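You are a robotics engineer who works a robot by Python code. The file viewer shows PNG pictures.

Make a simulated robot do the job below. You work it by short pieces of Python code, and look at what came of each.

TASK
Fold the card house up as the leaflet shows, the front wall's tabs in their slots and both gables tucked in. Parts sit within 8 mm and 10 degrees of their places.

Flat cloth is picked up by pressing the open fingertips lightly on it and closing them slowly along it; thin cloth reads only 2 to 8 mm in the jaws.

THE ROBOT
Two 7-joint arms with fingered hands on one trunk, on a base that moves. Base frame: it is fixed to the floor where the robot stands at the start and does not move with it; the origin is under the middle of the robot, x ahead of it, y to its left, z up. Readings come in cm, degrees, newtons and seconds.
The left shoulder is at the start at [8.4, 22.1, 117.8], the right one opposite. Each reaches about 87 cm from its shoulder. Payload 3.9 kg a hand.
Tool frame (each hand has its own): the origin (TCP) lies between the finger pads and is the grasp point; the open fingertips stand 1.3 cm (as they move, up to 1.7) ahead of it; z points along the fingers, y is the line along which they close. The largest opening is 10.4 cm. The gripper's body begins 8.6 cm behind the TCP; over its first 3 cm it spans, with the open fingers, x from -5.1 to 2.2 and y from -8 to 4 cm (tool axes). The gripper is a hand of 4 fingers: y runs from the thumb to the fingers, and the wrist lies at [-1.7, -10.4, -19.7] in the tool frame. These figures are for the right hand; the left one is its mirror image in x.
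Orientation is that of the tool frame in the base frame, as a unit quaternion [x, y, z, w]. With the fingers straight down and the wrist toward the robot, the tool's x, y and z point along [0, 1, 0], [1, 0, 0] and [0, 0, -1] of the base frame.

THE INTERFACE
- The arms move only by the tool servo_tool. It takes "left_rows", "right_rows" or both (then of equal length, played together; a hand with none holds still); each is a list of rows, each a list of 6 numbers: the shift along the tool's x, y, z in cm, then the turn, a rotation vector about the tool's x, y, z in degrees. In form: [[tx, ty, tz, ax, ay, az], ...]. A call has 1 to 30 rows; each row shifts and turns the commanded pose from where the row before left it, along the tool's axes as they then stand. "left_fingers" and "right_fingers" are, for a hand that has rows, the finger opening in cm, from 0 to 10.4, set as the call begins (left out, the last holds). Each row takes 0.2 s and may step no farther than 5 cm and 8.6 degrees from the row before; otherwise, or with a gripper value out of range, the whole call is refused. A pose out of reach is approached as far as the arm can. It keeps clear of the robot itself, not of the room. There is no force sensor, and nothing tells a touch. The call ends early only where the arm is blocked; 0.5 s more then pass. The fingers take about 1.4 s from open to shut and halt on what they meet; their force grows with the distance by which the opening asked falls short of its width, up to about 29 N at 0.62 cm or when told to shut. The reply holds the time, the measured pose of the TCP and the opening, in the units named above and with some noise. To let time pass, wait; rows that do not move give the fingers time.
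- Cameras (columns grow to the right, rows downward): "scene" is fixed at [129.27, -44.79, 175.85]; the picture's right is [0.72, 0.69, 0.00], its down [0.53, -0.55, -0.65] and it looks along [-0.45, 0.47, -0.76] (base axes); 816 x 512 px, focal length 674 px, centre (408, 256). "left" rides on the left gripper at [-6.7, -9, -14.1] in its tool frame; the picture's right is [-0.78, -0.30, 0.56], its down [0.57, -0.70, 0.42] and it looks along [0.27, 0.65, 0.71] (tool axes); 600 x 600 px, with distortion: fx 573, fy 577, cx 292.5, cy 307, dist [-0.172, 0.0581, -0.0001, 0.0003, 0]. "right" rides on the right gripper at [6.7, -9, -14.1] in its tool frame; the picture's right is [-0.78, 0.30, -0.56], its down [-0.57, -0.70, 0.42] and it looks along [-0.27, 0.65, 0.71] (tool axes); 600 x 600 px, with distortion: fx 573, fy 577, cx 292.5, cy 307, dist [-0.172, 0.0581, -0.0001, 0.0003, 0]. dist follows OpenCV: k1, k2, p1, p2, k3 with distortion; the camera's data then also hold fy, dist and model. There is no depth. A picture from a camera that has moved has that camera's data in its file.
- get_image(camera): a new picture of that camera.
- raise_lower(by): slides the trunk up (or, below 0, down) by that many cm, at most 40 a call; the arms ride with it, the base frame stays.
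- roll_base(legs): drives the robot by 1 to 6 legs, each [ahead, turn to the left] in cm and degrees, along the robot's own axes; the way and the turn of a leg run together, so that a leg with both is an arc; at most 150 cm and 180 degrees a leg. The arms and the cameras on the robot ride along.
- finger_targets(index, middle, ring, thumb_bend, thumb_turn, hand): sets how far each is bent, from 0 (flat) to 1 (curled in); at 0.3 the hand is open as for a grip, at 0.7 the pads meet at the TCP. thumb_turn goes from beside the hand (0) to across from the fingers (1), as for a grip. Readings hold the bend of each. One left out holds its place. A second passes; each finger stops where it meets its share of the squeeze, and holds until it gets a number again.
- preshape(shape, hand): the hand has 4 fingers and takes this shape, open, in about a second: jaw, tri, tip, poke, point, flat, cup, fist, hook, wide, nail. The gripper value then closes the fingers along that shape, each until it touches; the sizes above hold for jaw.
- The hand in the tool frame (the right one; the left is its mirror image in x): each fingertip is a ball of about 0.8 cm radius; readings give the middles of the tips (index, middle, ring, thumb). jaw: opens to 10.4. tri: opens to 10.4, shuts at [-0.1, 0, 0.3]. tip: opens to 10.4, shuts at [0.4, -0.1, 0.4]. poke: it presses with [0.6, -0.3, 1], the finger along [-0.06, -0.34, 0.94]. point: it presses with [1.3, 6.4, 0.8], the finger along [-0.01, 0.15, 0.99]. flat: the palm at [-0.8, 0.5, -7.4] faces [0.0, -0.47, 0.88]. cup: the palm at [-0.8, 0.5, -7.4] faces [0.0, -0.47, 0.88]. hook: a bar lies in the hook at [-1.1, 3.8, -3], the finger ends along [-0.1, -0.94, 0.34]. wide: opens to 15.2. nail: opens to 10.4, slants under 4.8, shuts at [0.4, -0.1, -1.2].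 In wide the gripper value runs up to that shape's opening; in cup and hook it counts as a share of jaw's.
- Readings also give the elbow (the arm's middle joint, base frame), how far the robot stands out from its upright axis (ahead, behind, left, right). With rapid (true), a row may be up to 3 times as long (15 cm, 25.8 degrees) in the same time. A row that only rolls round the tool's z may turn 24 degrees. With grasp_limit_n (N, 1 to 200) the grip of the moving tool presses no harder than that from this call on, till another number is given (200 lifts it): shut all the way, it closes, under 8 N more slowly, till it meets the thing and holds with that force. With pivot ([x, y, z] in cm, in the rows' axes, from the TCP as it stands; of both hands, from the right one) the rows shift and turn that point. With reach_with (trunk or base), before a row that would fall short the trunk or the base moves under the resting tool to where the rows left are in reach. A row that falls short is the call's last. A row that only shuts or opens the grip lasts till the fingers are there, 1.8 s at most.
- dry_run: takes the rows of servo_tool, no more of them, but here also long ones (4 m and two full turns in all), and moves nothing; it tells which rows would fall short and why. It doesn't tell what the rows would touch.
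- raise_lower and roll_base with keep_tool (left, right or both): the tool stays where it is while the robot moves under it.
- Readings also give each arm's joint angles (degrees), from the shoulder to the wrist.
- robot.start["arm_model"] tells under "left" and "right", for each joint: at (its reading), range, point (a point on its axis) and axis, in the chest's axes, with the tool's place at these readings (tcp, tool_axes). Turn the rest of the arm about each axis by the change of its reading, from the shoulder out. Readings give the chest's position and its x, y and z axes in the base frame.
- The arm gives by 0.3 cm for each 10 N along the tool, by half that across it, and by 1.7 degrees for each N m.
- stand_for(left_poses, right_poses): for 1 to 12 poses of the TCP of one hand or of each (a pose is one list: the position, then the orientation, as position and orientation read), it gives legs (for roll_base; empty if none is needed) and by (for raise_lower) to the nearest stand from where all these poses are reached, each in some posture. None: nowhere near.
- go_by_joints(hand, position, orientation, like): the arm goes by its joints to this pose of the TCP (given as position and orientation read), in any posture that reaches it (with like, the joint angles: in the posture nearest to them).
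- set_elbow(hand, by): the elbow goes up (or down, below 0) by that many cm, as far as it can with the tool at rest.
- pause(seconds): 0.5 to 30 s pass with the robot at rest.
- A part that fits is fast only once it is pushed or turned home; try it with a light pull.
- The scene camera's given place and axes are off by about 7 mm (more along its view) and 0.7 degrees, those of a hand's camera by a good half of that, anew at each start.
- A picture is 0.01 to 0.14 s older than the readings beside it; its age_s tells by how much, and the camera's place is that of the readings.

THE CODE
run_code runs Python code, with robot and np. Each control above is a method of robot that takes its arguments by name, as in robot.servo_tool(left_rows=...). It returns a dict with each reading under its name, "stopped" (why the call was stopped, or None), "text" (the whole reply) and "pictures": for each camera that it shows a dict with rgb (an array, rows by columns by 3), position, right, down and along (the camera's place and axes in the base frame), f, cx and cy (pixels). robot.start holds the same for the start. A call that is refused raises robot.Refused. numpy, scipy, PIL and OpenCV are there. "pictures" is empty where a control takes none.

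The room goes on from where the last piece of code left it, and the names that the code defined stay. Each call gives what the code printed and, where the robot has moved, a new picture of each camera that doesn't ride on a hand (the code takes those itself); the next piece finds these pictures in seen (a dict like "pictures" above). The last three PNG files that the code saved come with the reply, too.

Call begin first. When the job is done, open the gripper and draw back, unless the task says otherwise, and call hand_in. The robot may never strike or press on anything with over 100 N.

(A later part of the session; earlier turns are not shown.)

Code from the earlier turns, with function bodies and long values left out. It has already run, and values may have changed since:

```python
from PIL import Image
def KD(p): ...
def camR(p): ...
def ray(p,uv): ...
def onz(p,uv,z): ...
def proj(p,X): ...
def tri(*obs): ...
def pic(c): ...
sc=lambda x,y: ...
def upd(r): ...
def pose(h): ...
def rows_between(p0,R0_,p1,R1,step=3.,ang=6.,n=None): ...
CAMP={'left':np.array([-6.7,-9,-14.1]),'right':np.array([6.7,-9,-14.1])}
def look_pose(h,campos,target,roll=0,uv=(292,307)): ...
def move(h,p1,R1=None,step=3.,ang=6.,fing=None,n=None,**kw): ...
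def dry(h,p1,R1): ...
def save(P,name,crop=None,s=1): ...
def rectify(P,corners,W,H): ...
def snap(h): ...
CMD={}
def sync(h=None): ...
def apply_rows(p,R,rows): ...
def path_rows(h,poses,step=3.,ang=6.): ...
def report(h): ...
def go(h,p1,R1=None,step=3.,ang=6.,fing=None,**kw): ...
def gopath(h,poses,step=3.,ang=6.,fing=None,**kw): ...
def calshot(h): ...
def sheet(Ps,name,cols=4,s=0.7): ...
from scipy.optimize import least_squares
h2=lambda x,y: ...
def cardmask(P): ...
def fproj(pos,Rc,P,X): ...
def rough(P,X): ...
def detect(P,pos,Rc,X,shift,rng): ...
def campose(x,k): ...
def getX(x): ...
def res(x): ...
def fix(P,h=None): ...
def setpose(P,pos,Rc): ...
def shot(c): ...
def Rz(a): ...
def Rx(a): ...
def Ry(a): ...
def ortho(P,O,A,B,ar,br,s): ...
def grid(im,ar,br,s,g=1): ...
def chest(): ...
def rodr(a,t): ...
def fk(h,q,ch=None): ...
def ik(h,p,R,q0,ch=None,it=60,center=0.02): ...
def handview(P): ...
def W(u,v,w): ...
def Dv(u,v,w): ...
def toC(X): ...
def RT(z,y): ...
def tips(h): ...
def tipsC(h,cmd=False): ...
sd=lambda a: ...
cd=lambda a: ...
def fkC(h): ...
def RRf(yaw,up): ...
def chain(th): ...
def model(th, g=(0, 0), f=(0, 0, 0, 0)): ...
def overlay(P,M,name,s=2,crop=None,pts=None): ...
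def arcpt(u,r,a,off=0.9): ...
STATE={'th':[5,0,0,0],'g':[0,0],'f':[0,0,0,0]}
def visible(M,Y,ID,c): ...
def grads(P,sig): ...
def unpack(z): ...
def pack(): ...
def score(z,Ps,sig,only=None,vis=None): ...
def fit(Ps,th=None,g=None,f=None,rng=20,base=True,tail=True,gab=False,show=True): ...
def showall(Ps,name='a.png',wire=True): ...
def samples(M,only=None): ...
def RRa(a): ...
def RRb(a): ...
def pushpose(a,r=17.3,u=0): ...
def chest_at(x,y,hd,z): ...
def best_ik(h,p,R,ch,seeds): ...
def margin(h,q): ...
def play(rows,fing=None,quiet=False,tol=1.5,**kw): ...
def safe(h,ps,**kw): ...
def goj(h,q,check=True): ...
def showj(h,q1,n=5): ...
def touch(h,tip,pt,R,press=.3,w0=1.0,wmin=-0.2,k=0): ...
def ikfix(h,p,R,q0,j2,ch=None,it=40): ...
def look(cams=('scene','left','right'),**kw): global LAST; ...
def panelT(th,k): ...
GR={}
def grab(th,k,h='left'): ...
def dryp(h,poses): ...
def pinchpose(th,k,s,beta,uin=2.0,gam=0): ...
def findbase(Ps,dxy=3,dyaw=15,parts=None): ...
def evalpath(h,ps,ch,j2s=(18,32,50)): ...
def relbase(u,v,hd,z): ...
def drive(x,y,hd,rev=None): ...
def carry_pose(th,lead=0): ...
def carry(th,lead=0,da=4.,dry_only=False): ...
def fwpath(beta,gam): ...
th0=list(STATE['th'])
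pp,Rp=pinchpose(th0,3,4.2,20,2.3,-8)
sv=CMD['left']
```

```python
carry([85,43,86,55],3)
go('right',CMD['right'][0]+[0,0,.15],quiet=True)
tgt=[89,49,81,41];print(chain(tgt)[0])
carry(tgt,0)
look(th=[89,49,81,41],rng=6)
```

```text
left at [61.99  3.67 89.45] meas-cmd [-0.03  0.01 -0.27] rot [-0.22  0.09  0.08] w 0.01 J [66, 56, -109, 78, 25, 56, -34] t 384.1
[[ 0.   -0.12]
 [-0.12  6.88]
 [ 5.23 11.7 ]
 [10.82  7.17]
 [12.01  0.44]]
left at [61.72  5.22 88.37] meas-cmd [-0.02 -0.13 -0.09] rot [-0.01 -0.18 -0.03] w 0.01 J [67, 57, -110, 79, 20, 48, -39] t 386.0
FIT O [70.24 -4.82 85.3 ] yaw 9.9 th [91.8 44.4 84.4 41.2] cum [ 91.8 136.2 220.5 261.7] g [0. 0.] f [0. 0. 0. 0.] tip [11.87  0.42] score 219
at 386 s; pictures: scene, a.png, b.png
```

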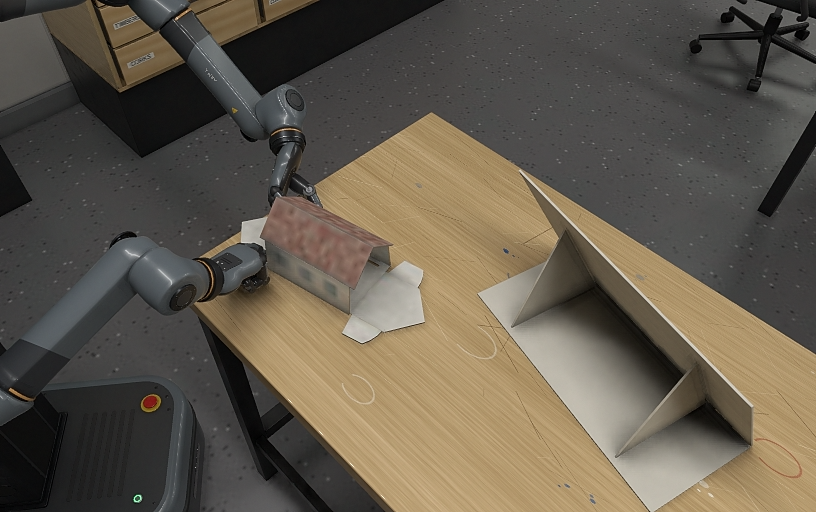

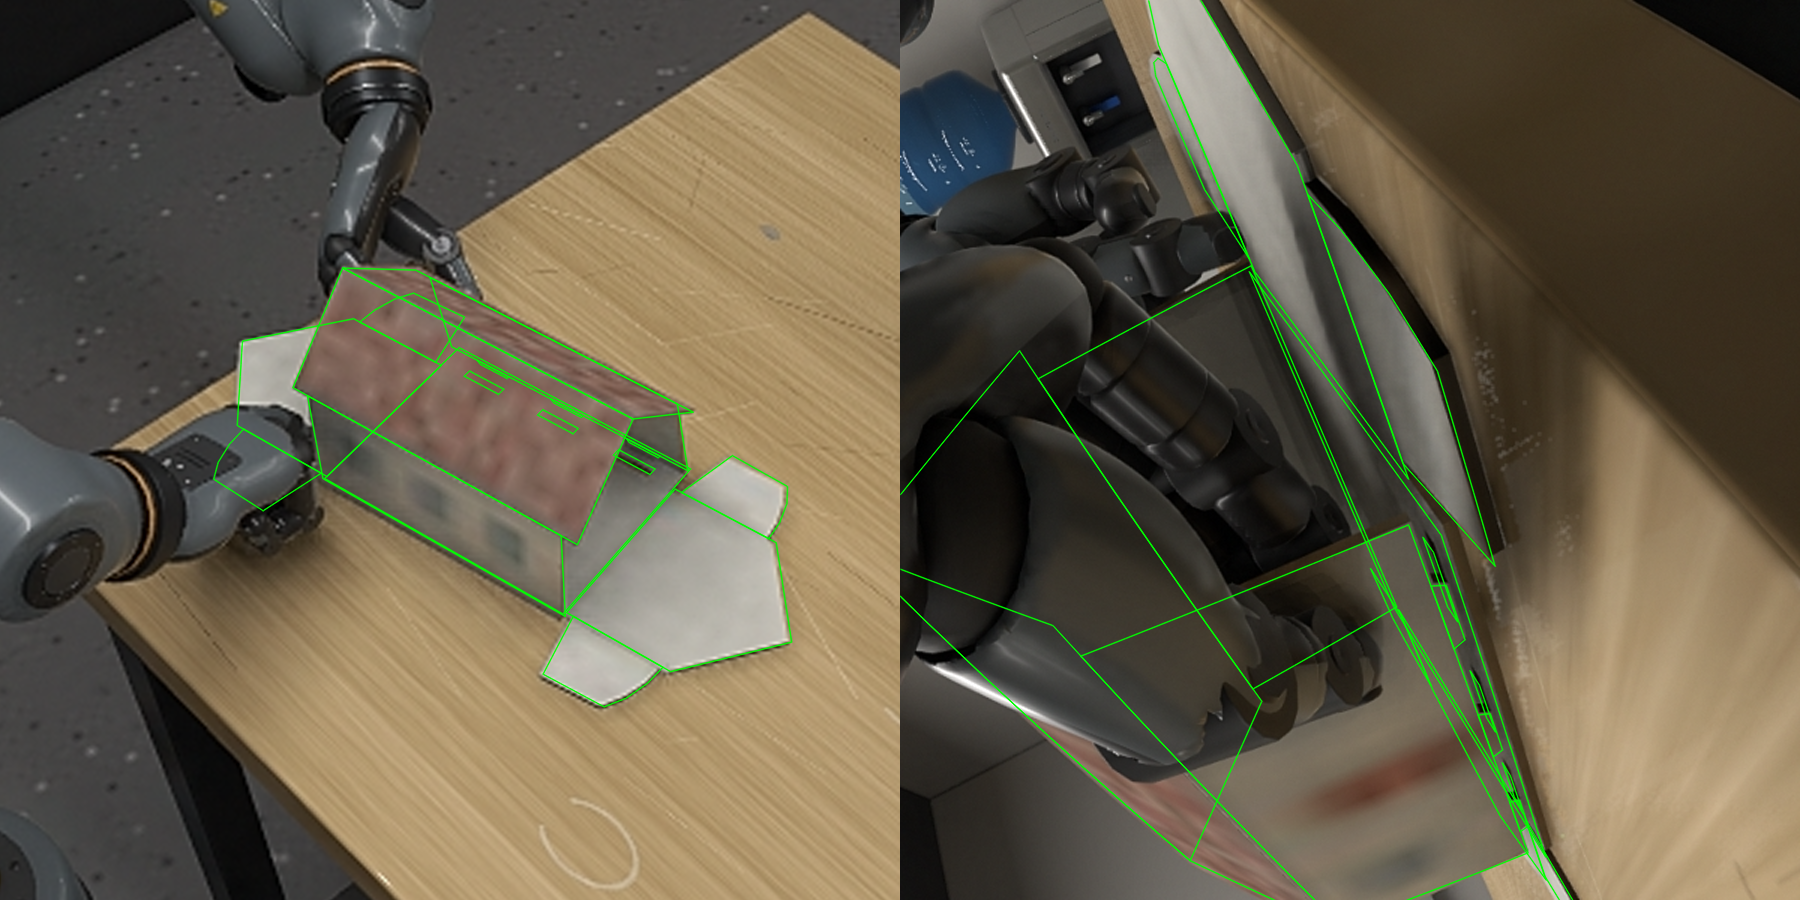

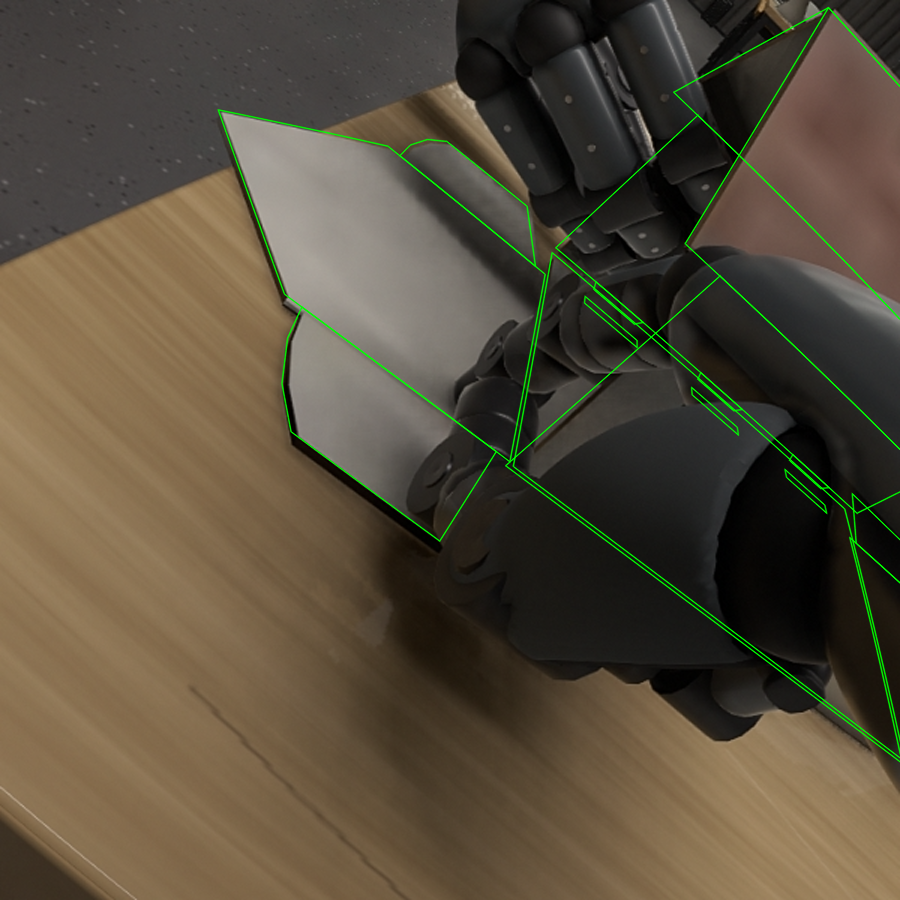

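```python
play({'left':[[0]*6]},{'left':2.6})
look(rng=6)
```

```text
left at [61.74  5.19 88.37] meas-cmd [ 0.   -0.16 -0.09] rot [-0.16 -0.18 -0.  ] w 2.43 J [67, 57, -110, 79, 20, 48, -39] t 387.4
FIT O [70.23 -4.81 85.3 ] yaw 9.5 th [91.3 45.  84.3 39. ] cum [ 91.3 136.3 220.6 259.6] g [0. 0.] f [0. 0. 0. 0.] tip [12.07  0.44] score 225
at 387 s; pictures: scene, a.png, b.png
```

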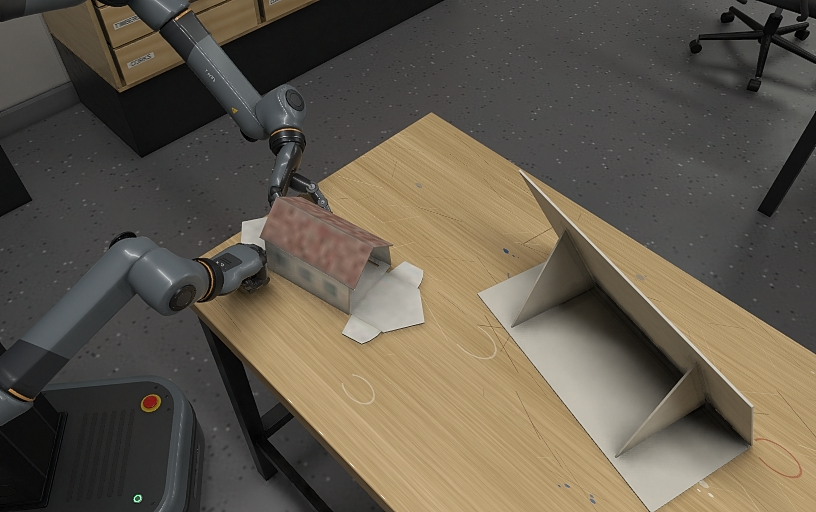

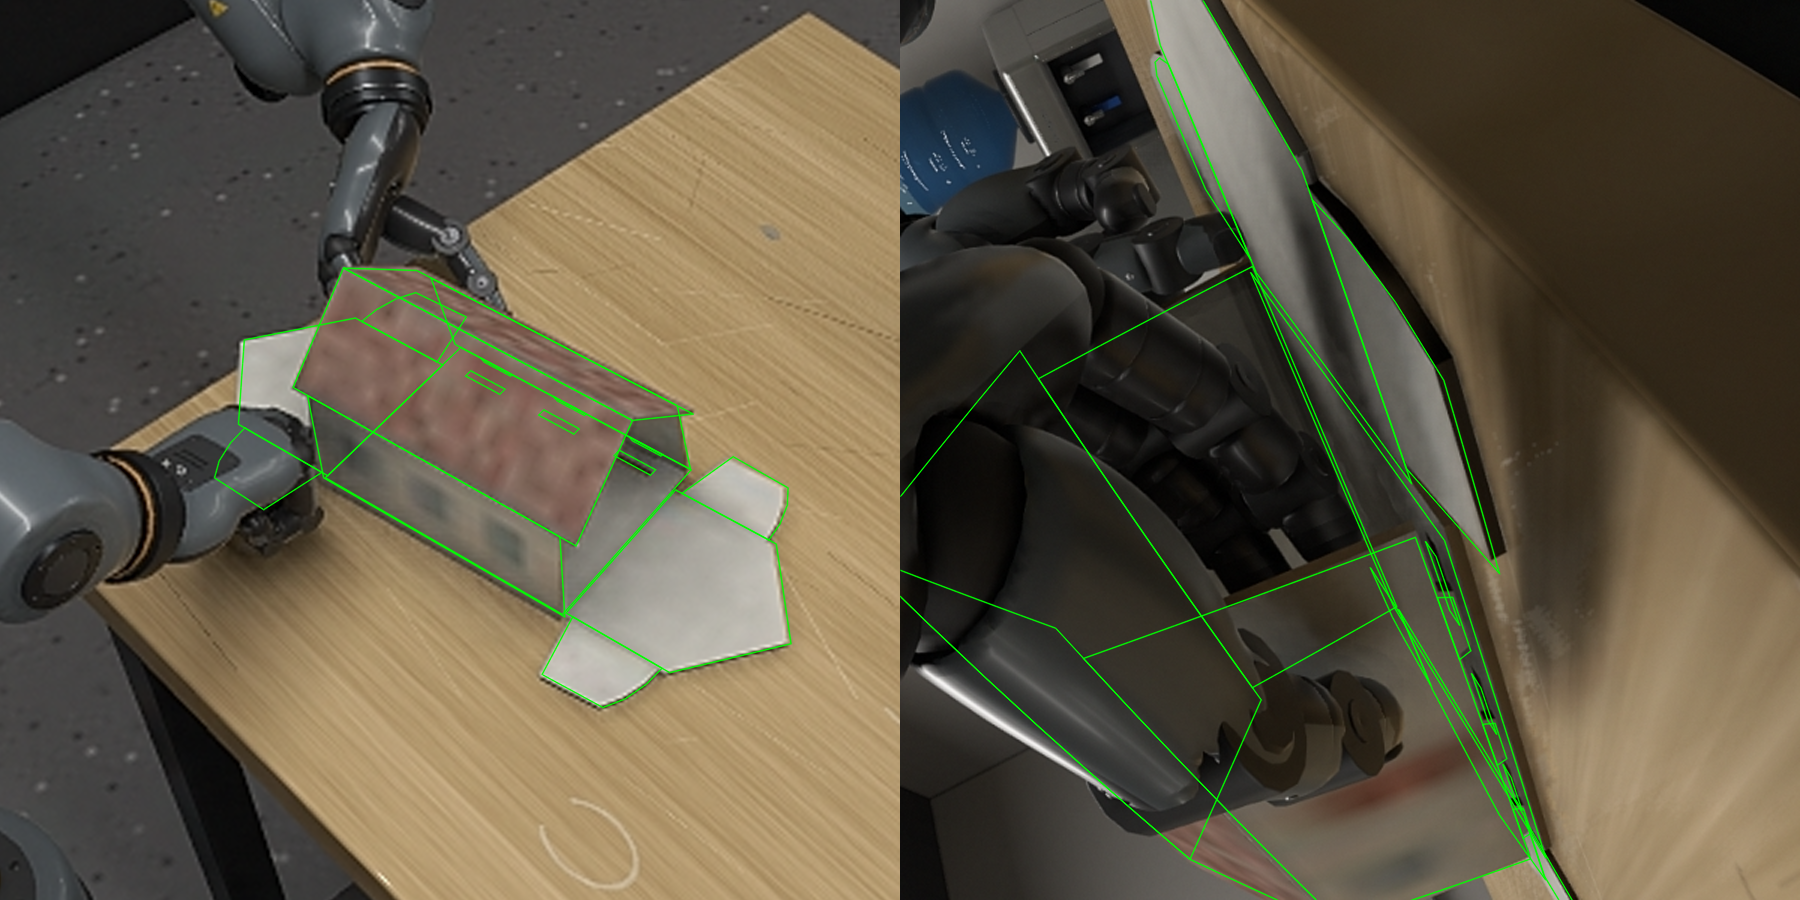

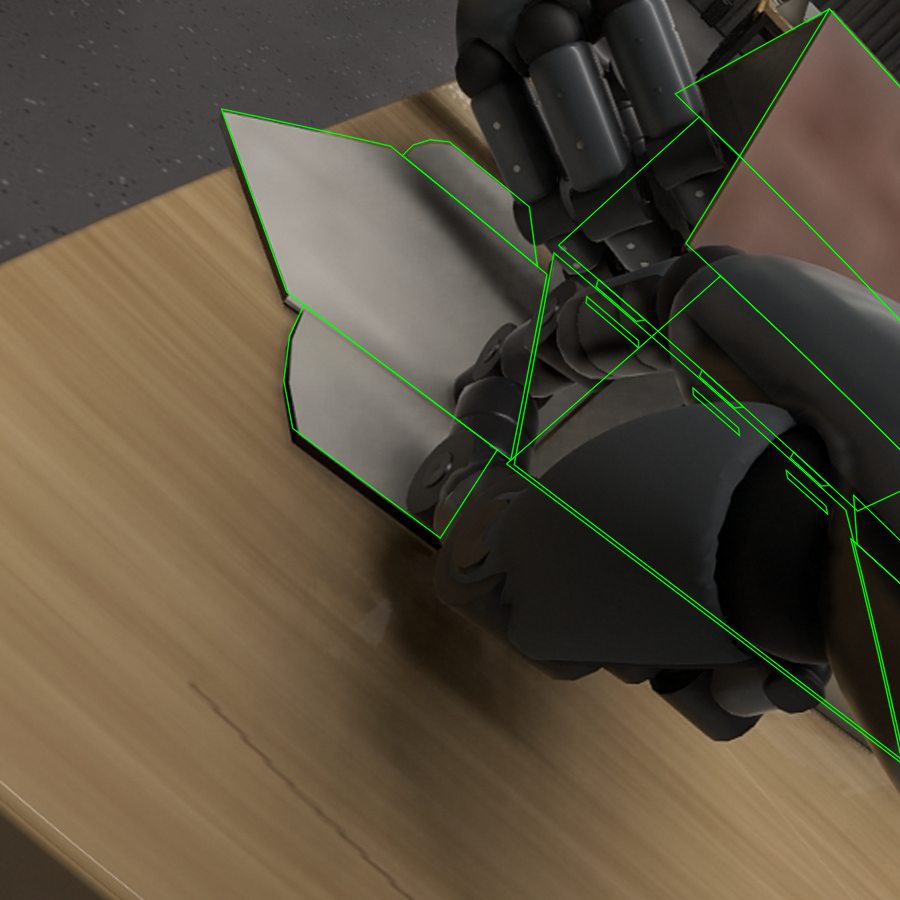

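```python
th0=list(STATE['th']);pp,Rp=pinchpose(th0,3,5.1,13,1.45,-8)
safe('left',[(pp,Rp)],step=.5,ang=3);print(tipsC('left'))
play({'left':[[0]*6]},{'left':0},grasp_limit_n=18)
upd(robot.pause(seconds=.5));print(tips('left'))
grab(th0,3);GR['lead']=0
for t in (62,85):
    p,R=carry_pose([85,41,88,t],6);print(t,'cam',p+R@CAMP['left'],'flange',toC(p+R@[1.7,-6,-14]),p+R@[1.7,-6,-14])
carry([86,41,87,50],3)
carry([85,41,88,70],6);print(tips('left'));report('right')
look(th=[85,40,89,71],rng=6)
```

```text
left at [61.01  5.46 87.23] meas-cmd [ 0.12 -0.11 -0.29] rot [-0.32 -0.03  0.34] w 2.48 J [62, 56, -106, 76, 21, 52, -48] t 388.5
[[-7.38  9.8   0.6 ]
 [-7.04  9.31  2.58]
 [-6.83  9.04  4.61]
 [-6.85 13.81  2.19]]
left at [61.03  5.42 87.23] meas-cmd [ 0.14 -0.15 -0.29] rot [-0.26  0.05  0.25] w 0.0 J [62, 56, -106, 76, 21, 52, -48] t 390.2
[[-0.7   0.69  0.46]
 [ 1.12  0.6   0.49]
 [ 3.07  0.53  0.02]
 [-0.04 -0.82  0.29]]
62 cam [46.01 10.27 83.1 ] flange [-19.8   17.68   6.5 ] [47.77  9.35 91.8 ]
85 cam [46.84  5.36 80.33] flange [-19.8   16.2    3.51] [48.02  7.88 88.81]
left at [61.22  4.08 88.75] meas-cmd [ 0.09 -0.06 -0.13] rot [ 0.08 -0.07 -0.02] w 0.0 J [62, 56, -107, 78, 24, 56, -45] t 391.9
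left at [61.5   2.18 88.89] meas-cmd [ 0.03  0.02 -0.19] rot [ 0.02 -0.32 -0.09] w 0.0 J [56, 49, -104, 69, 33, 71, -36] t 393.6
[[-0.69  0.61  0.4 ]
 [ 1.12  0.6   0.49]
 [ 3.07  0.61  0.2 ]
 [ 0.04 -0.81  0.27]]
right at [ 62.34 -11.34  84.7 ] meas-cmd [0.16 0.07 0.35] rot [ 0.7   0.18 -0.17] w 0.02 J [2, 20, -34, 118, 25, -60, -9] t 393.6
FIT O [70.22 -4.74 85.3 ] yaw 9.8 th [86.9 41.7 86.  77.6] cum [ 86.9 128.6 214.5 292.2] g [0. 0.] f [0. 0. 0. 0.] tip [7.47 2.09] score 158
at 394 s; pictures: scene, a.png, b.png
```

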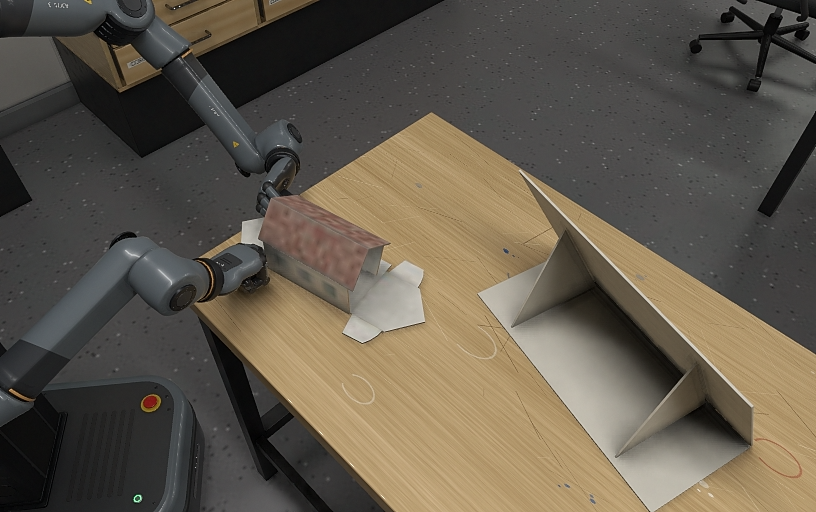

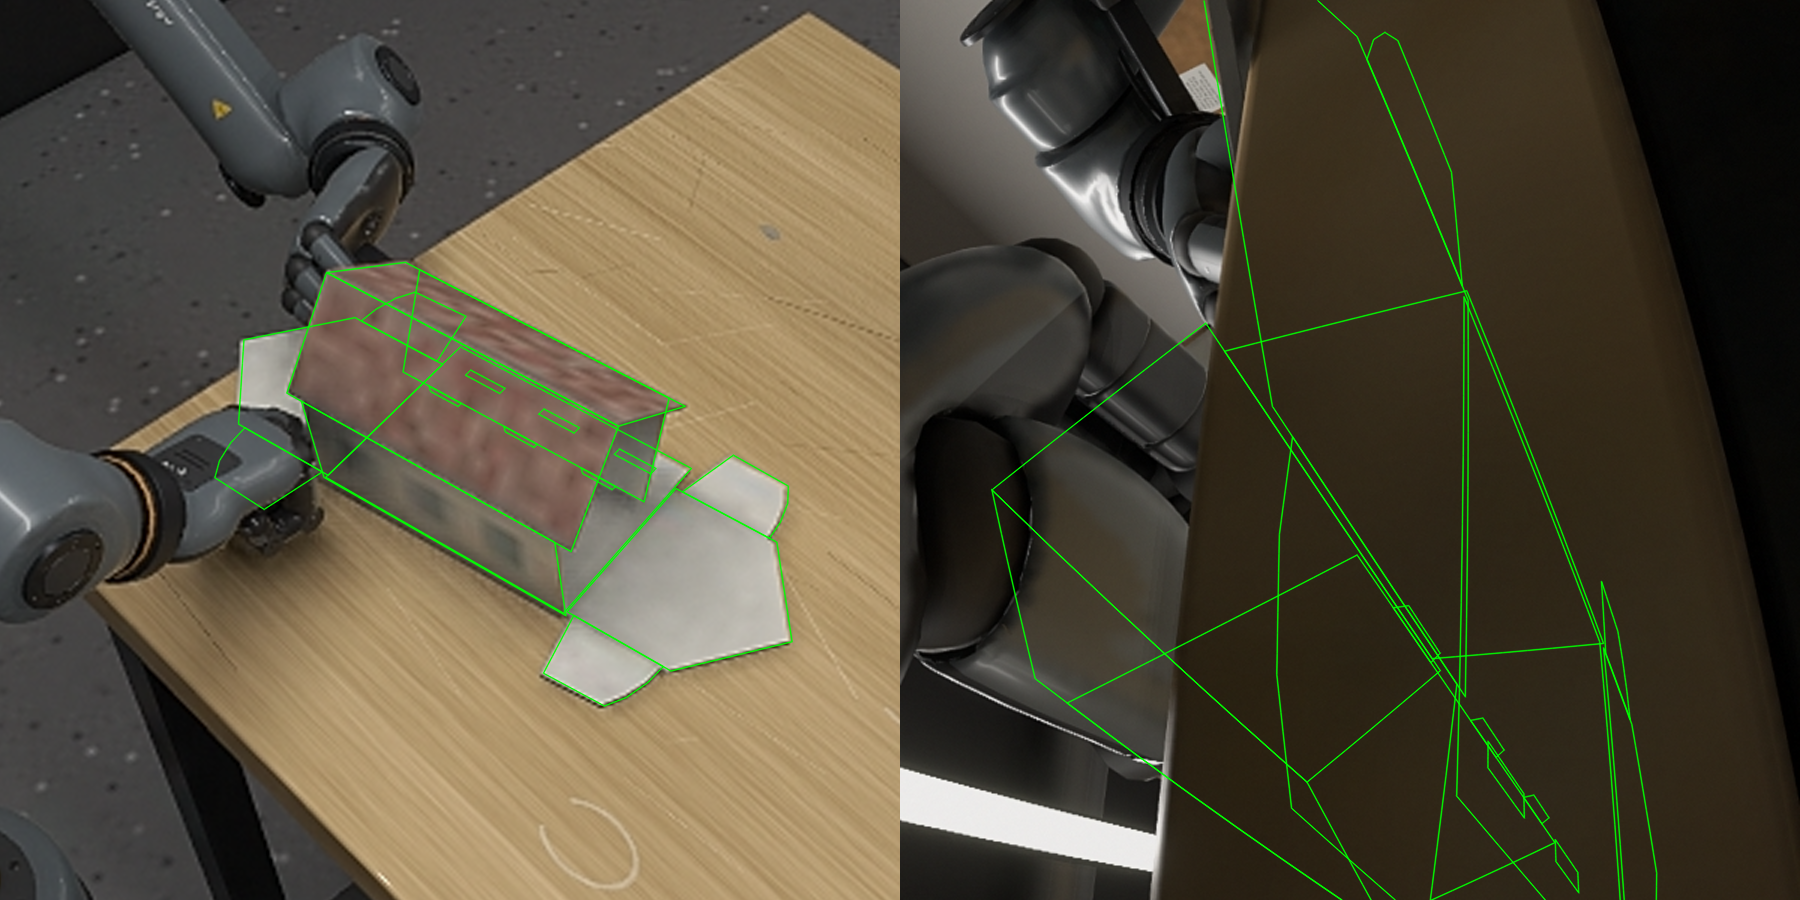

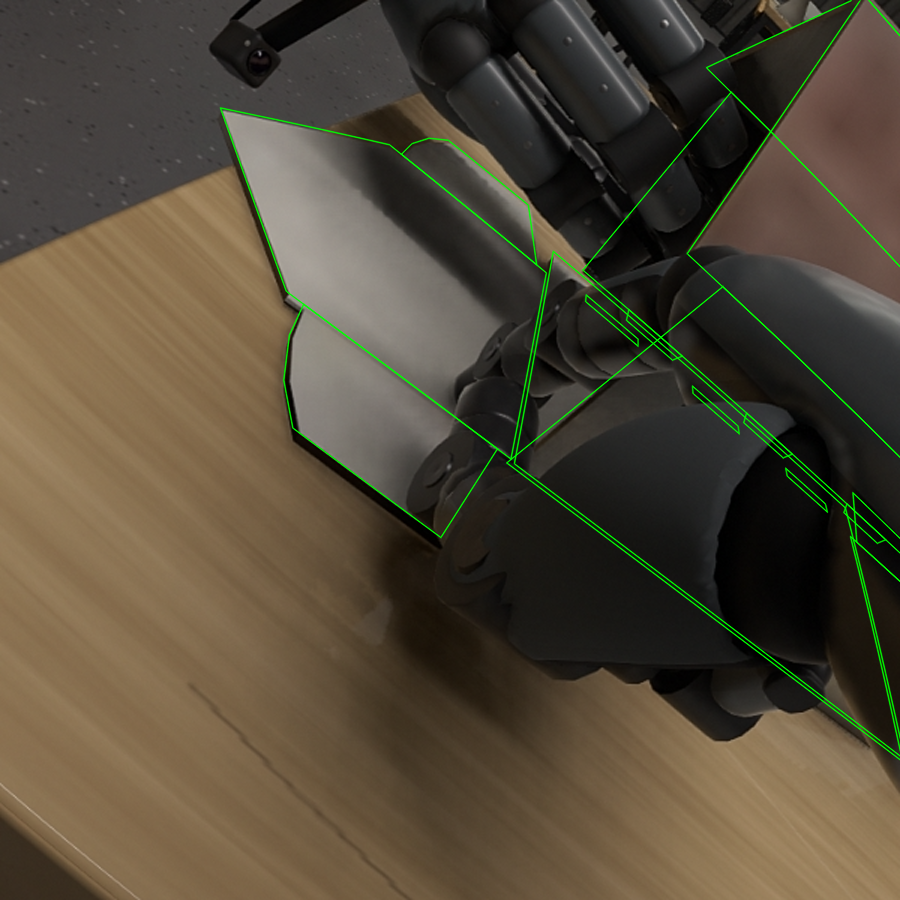

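```python
carry([85,41,88,80],6);print(tips('left'));report('right')
look(('scene','right'),th=[87,41,87,86],rng=4);showall(LAST,'c.png')
carry([88,46,82,54],0)
print(chain([88,46,82,54])[0])
look(th=[88,46,82,54],rng=6)
```

```text
left at [61.63  1.39 89.14] meas-cmd [ 0.03  0.05 -0.24] rot [-0.18  0.09 -0.17] w 0.0 J [54, 46, -104, 66, 37, 77, -31] t 394.7
[[-0.69  0.61  0.4 ]
 [ 1.12  0.6   0.49]
 [ 3.07  0.61  0.2 ]
 [ 0.04 -0.81  0.27]]
right at [ 62.27 -11.27  84.67] meas-cmd [0.09 0.14 0.32] rot [ 0.69  0.18 -0.18] w 9.61 J [2, 20, -34, 117, 25, -60, -9] t 394.7
FIT O [70.25 -4.8  85.3 ] yaw 10.5 th [89.6 39.2 89.3 82.6] cum [ 89.6 128.7 218.1 300.6] g [0. 0.] f [0. 0. 0. 0.] tip [6.64 2.18] score 156
left at [61.08  4.31 87.91] meas-cmd [-0.   -0.12 -0.18] rot [ 0.05 -0.35  0.09] w 0.0 J [60, 53, -107, 73, 26, 60, -44] t 396.7
[[ 0.   -0.12]
 [-0.24  6.88]
 [ 4.76 12.05]
 [10.58  7.82]
 [10.58  0.99]]
FIT O [70.27 -4.79 85.3 ] yaw 9.7 th [91.3 41.5 83.5 61. ] cum [ 91.3 132.8 216.2 277.2] g [0. 0.] f [0. 0. 0. 0.] tip [10.    1.13] score 174
at 397 s; pictures: scene, c.png, a.png, b.png
```

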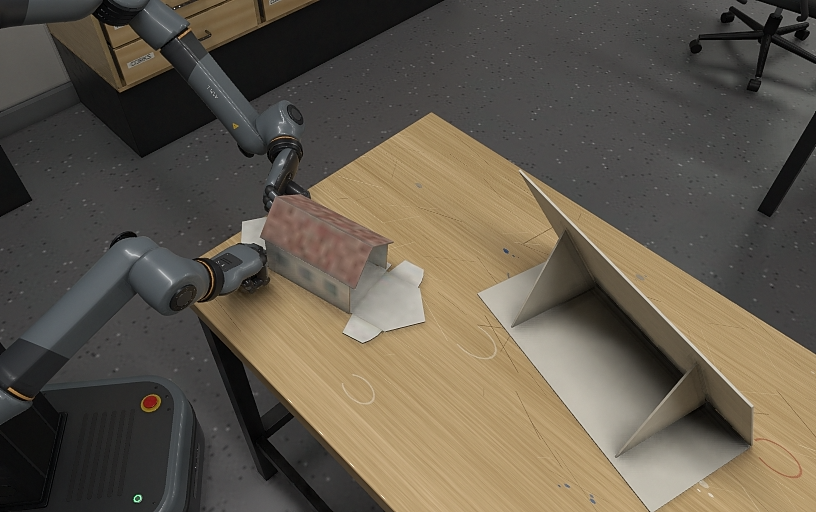

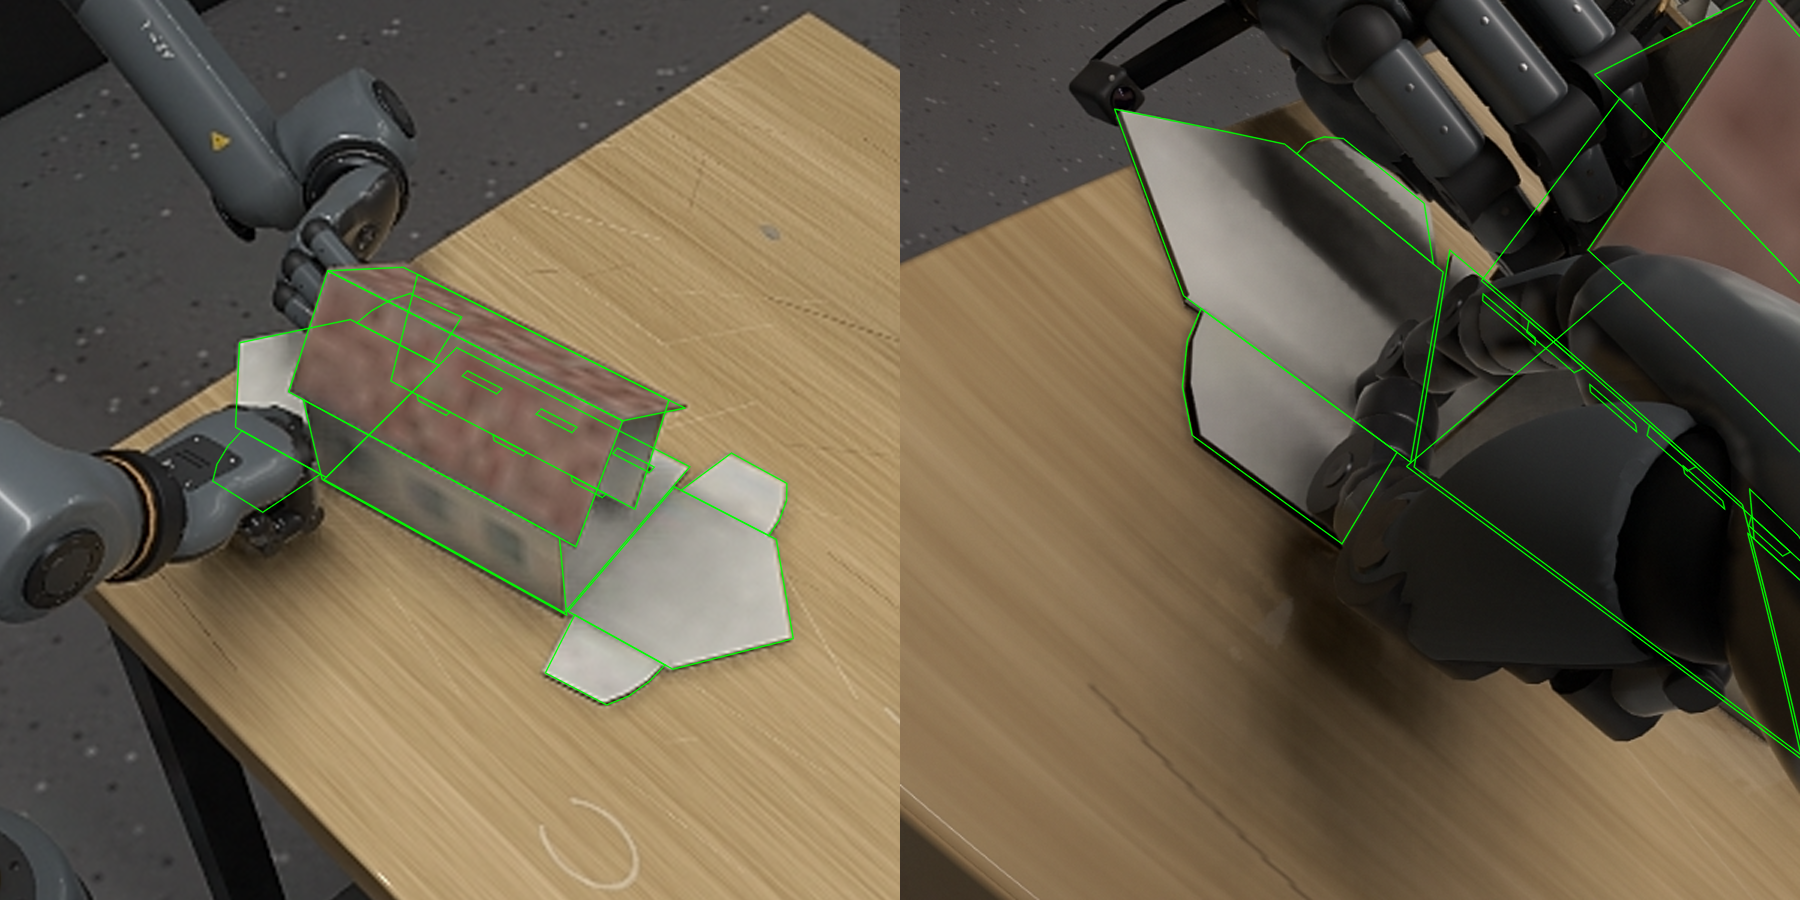

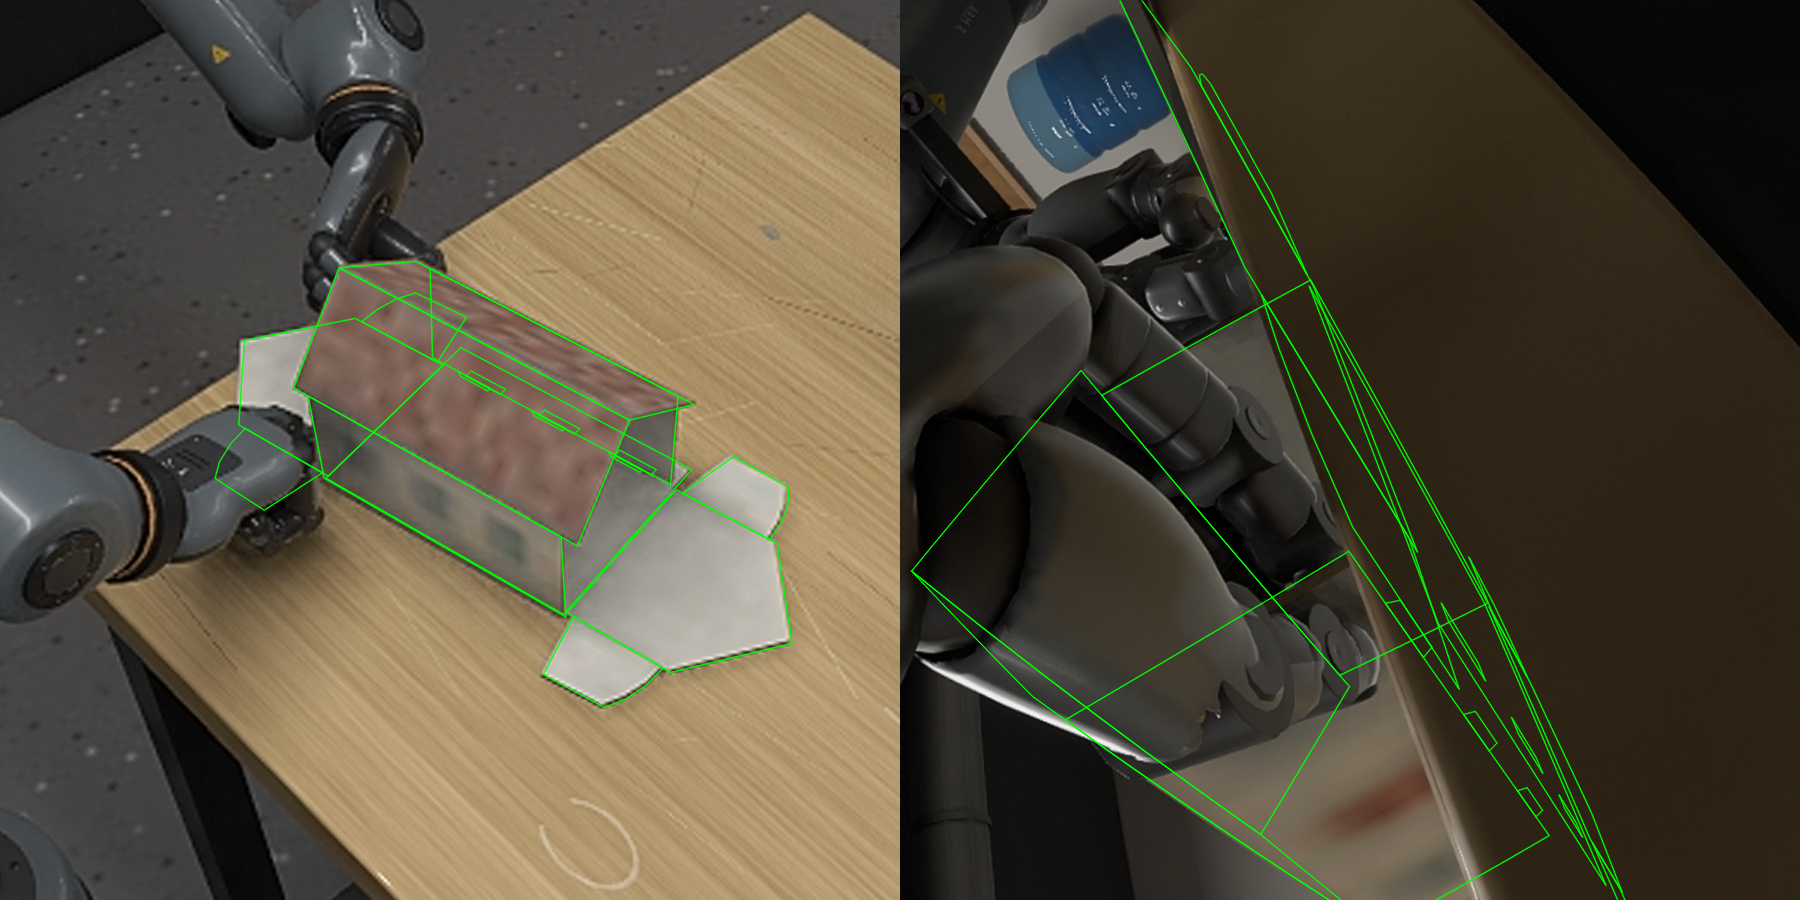

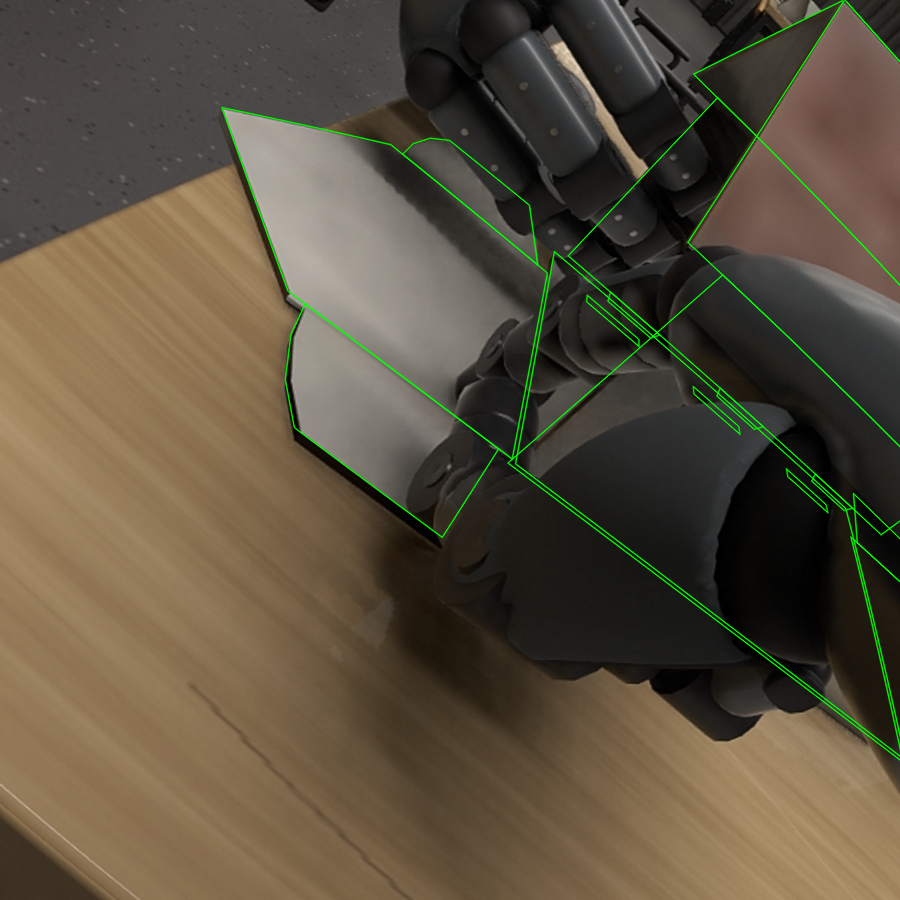

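```python
def solve_th(v,w,a4=270,t1=90):
    f=lambda y:chain([t1,y[0],y[1],a4-t1-y[0]-y[1]])[0][4]-[v,w]
    y=least_squares(f,[50,80]).x;return [t1,y[0],y[1],a4-t1-y[0]-y[1]]
def zoom(P,pt,half,name=None,s=6,wire=False):
    c=proj(P,W(*pt))[0].astype(int);H,Wd=P['rgb'].shape[:2];x0=int(np.clip(c[0]-half,0,Wd-2*half));y0=int(np.clip(c[1]-half,0,H-2*half))
    im=overlay(P,model(**STATE) if wire else {},None,s,(x0,y0,x0+2*half,y0+2*half))
    if name: Image.fromarray(im).save(name)
    return im
carry(solve_th(11.15,0.65),-3)
ims=[zoom(shot('scene'),(8,11,2),35,s=10)]
for w in (0.4,0.15):
    carry(solve_th(11.15,w),-3);ims.append(zoom(shot('scene'),(8,11,2),35,s=10));print(tips('left'))
look(th=[90,49,81,50],rng=4)
Image.fromarray(np.hstack(ims)).save('c.png')
```

```text
left at [60.96  5.   87.58] meas-cmd [-0.02 -0.03 -0.17] rot [-0.4  -0.07  0.04] w 0.0 J [60, 53, -107, 72, 25, 59, -45] t 397.4
left at [61.08  4.9  87.42] meas-cmd [ 0.1  -0.13 -0.08] rot [-0.4  -0.07  0.04] w 0.0 J [60, 53, -107, 72, 25, 59, -45] t 398.1
[[-0.71  0.68  0.38]
 [ 1.13  0.49  0.36]
 [ 3.    0.47  0.03]
 [ 0.04 -0.81  0.27]]
left at [61.02  4.89 87.11] meas-cmd [ 0.04 -0.14 -0.14] rot [-0.4  -0.07  0.04] w 0.0 J [60, 53, -107, 71, 25, 59, -45] t 398.5
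[[-0.71  0.68  0.38]
 [ 1.13  0.49  0.36]
 [ 3.    0.47  0.03]
 [ 0.04 -0.81  0.27]]
FIT O [70.27 -4.84 85.3 ] yaw 10.1 th [94.5 43.4 81.3 54.4] cum [ 94.5 137.9 219.3 273.6] g [0. 0.] f [0. 0. 0. 0.] tip [11.04  0.31] score 177
at 399 s; pictures: scene, a.png, b.png
```

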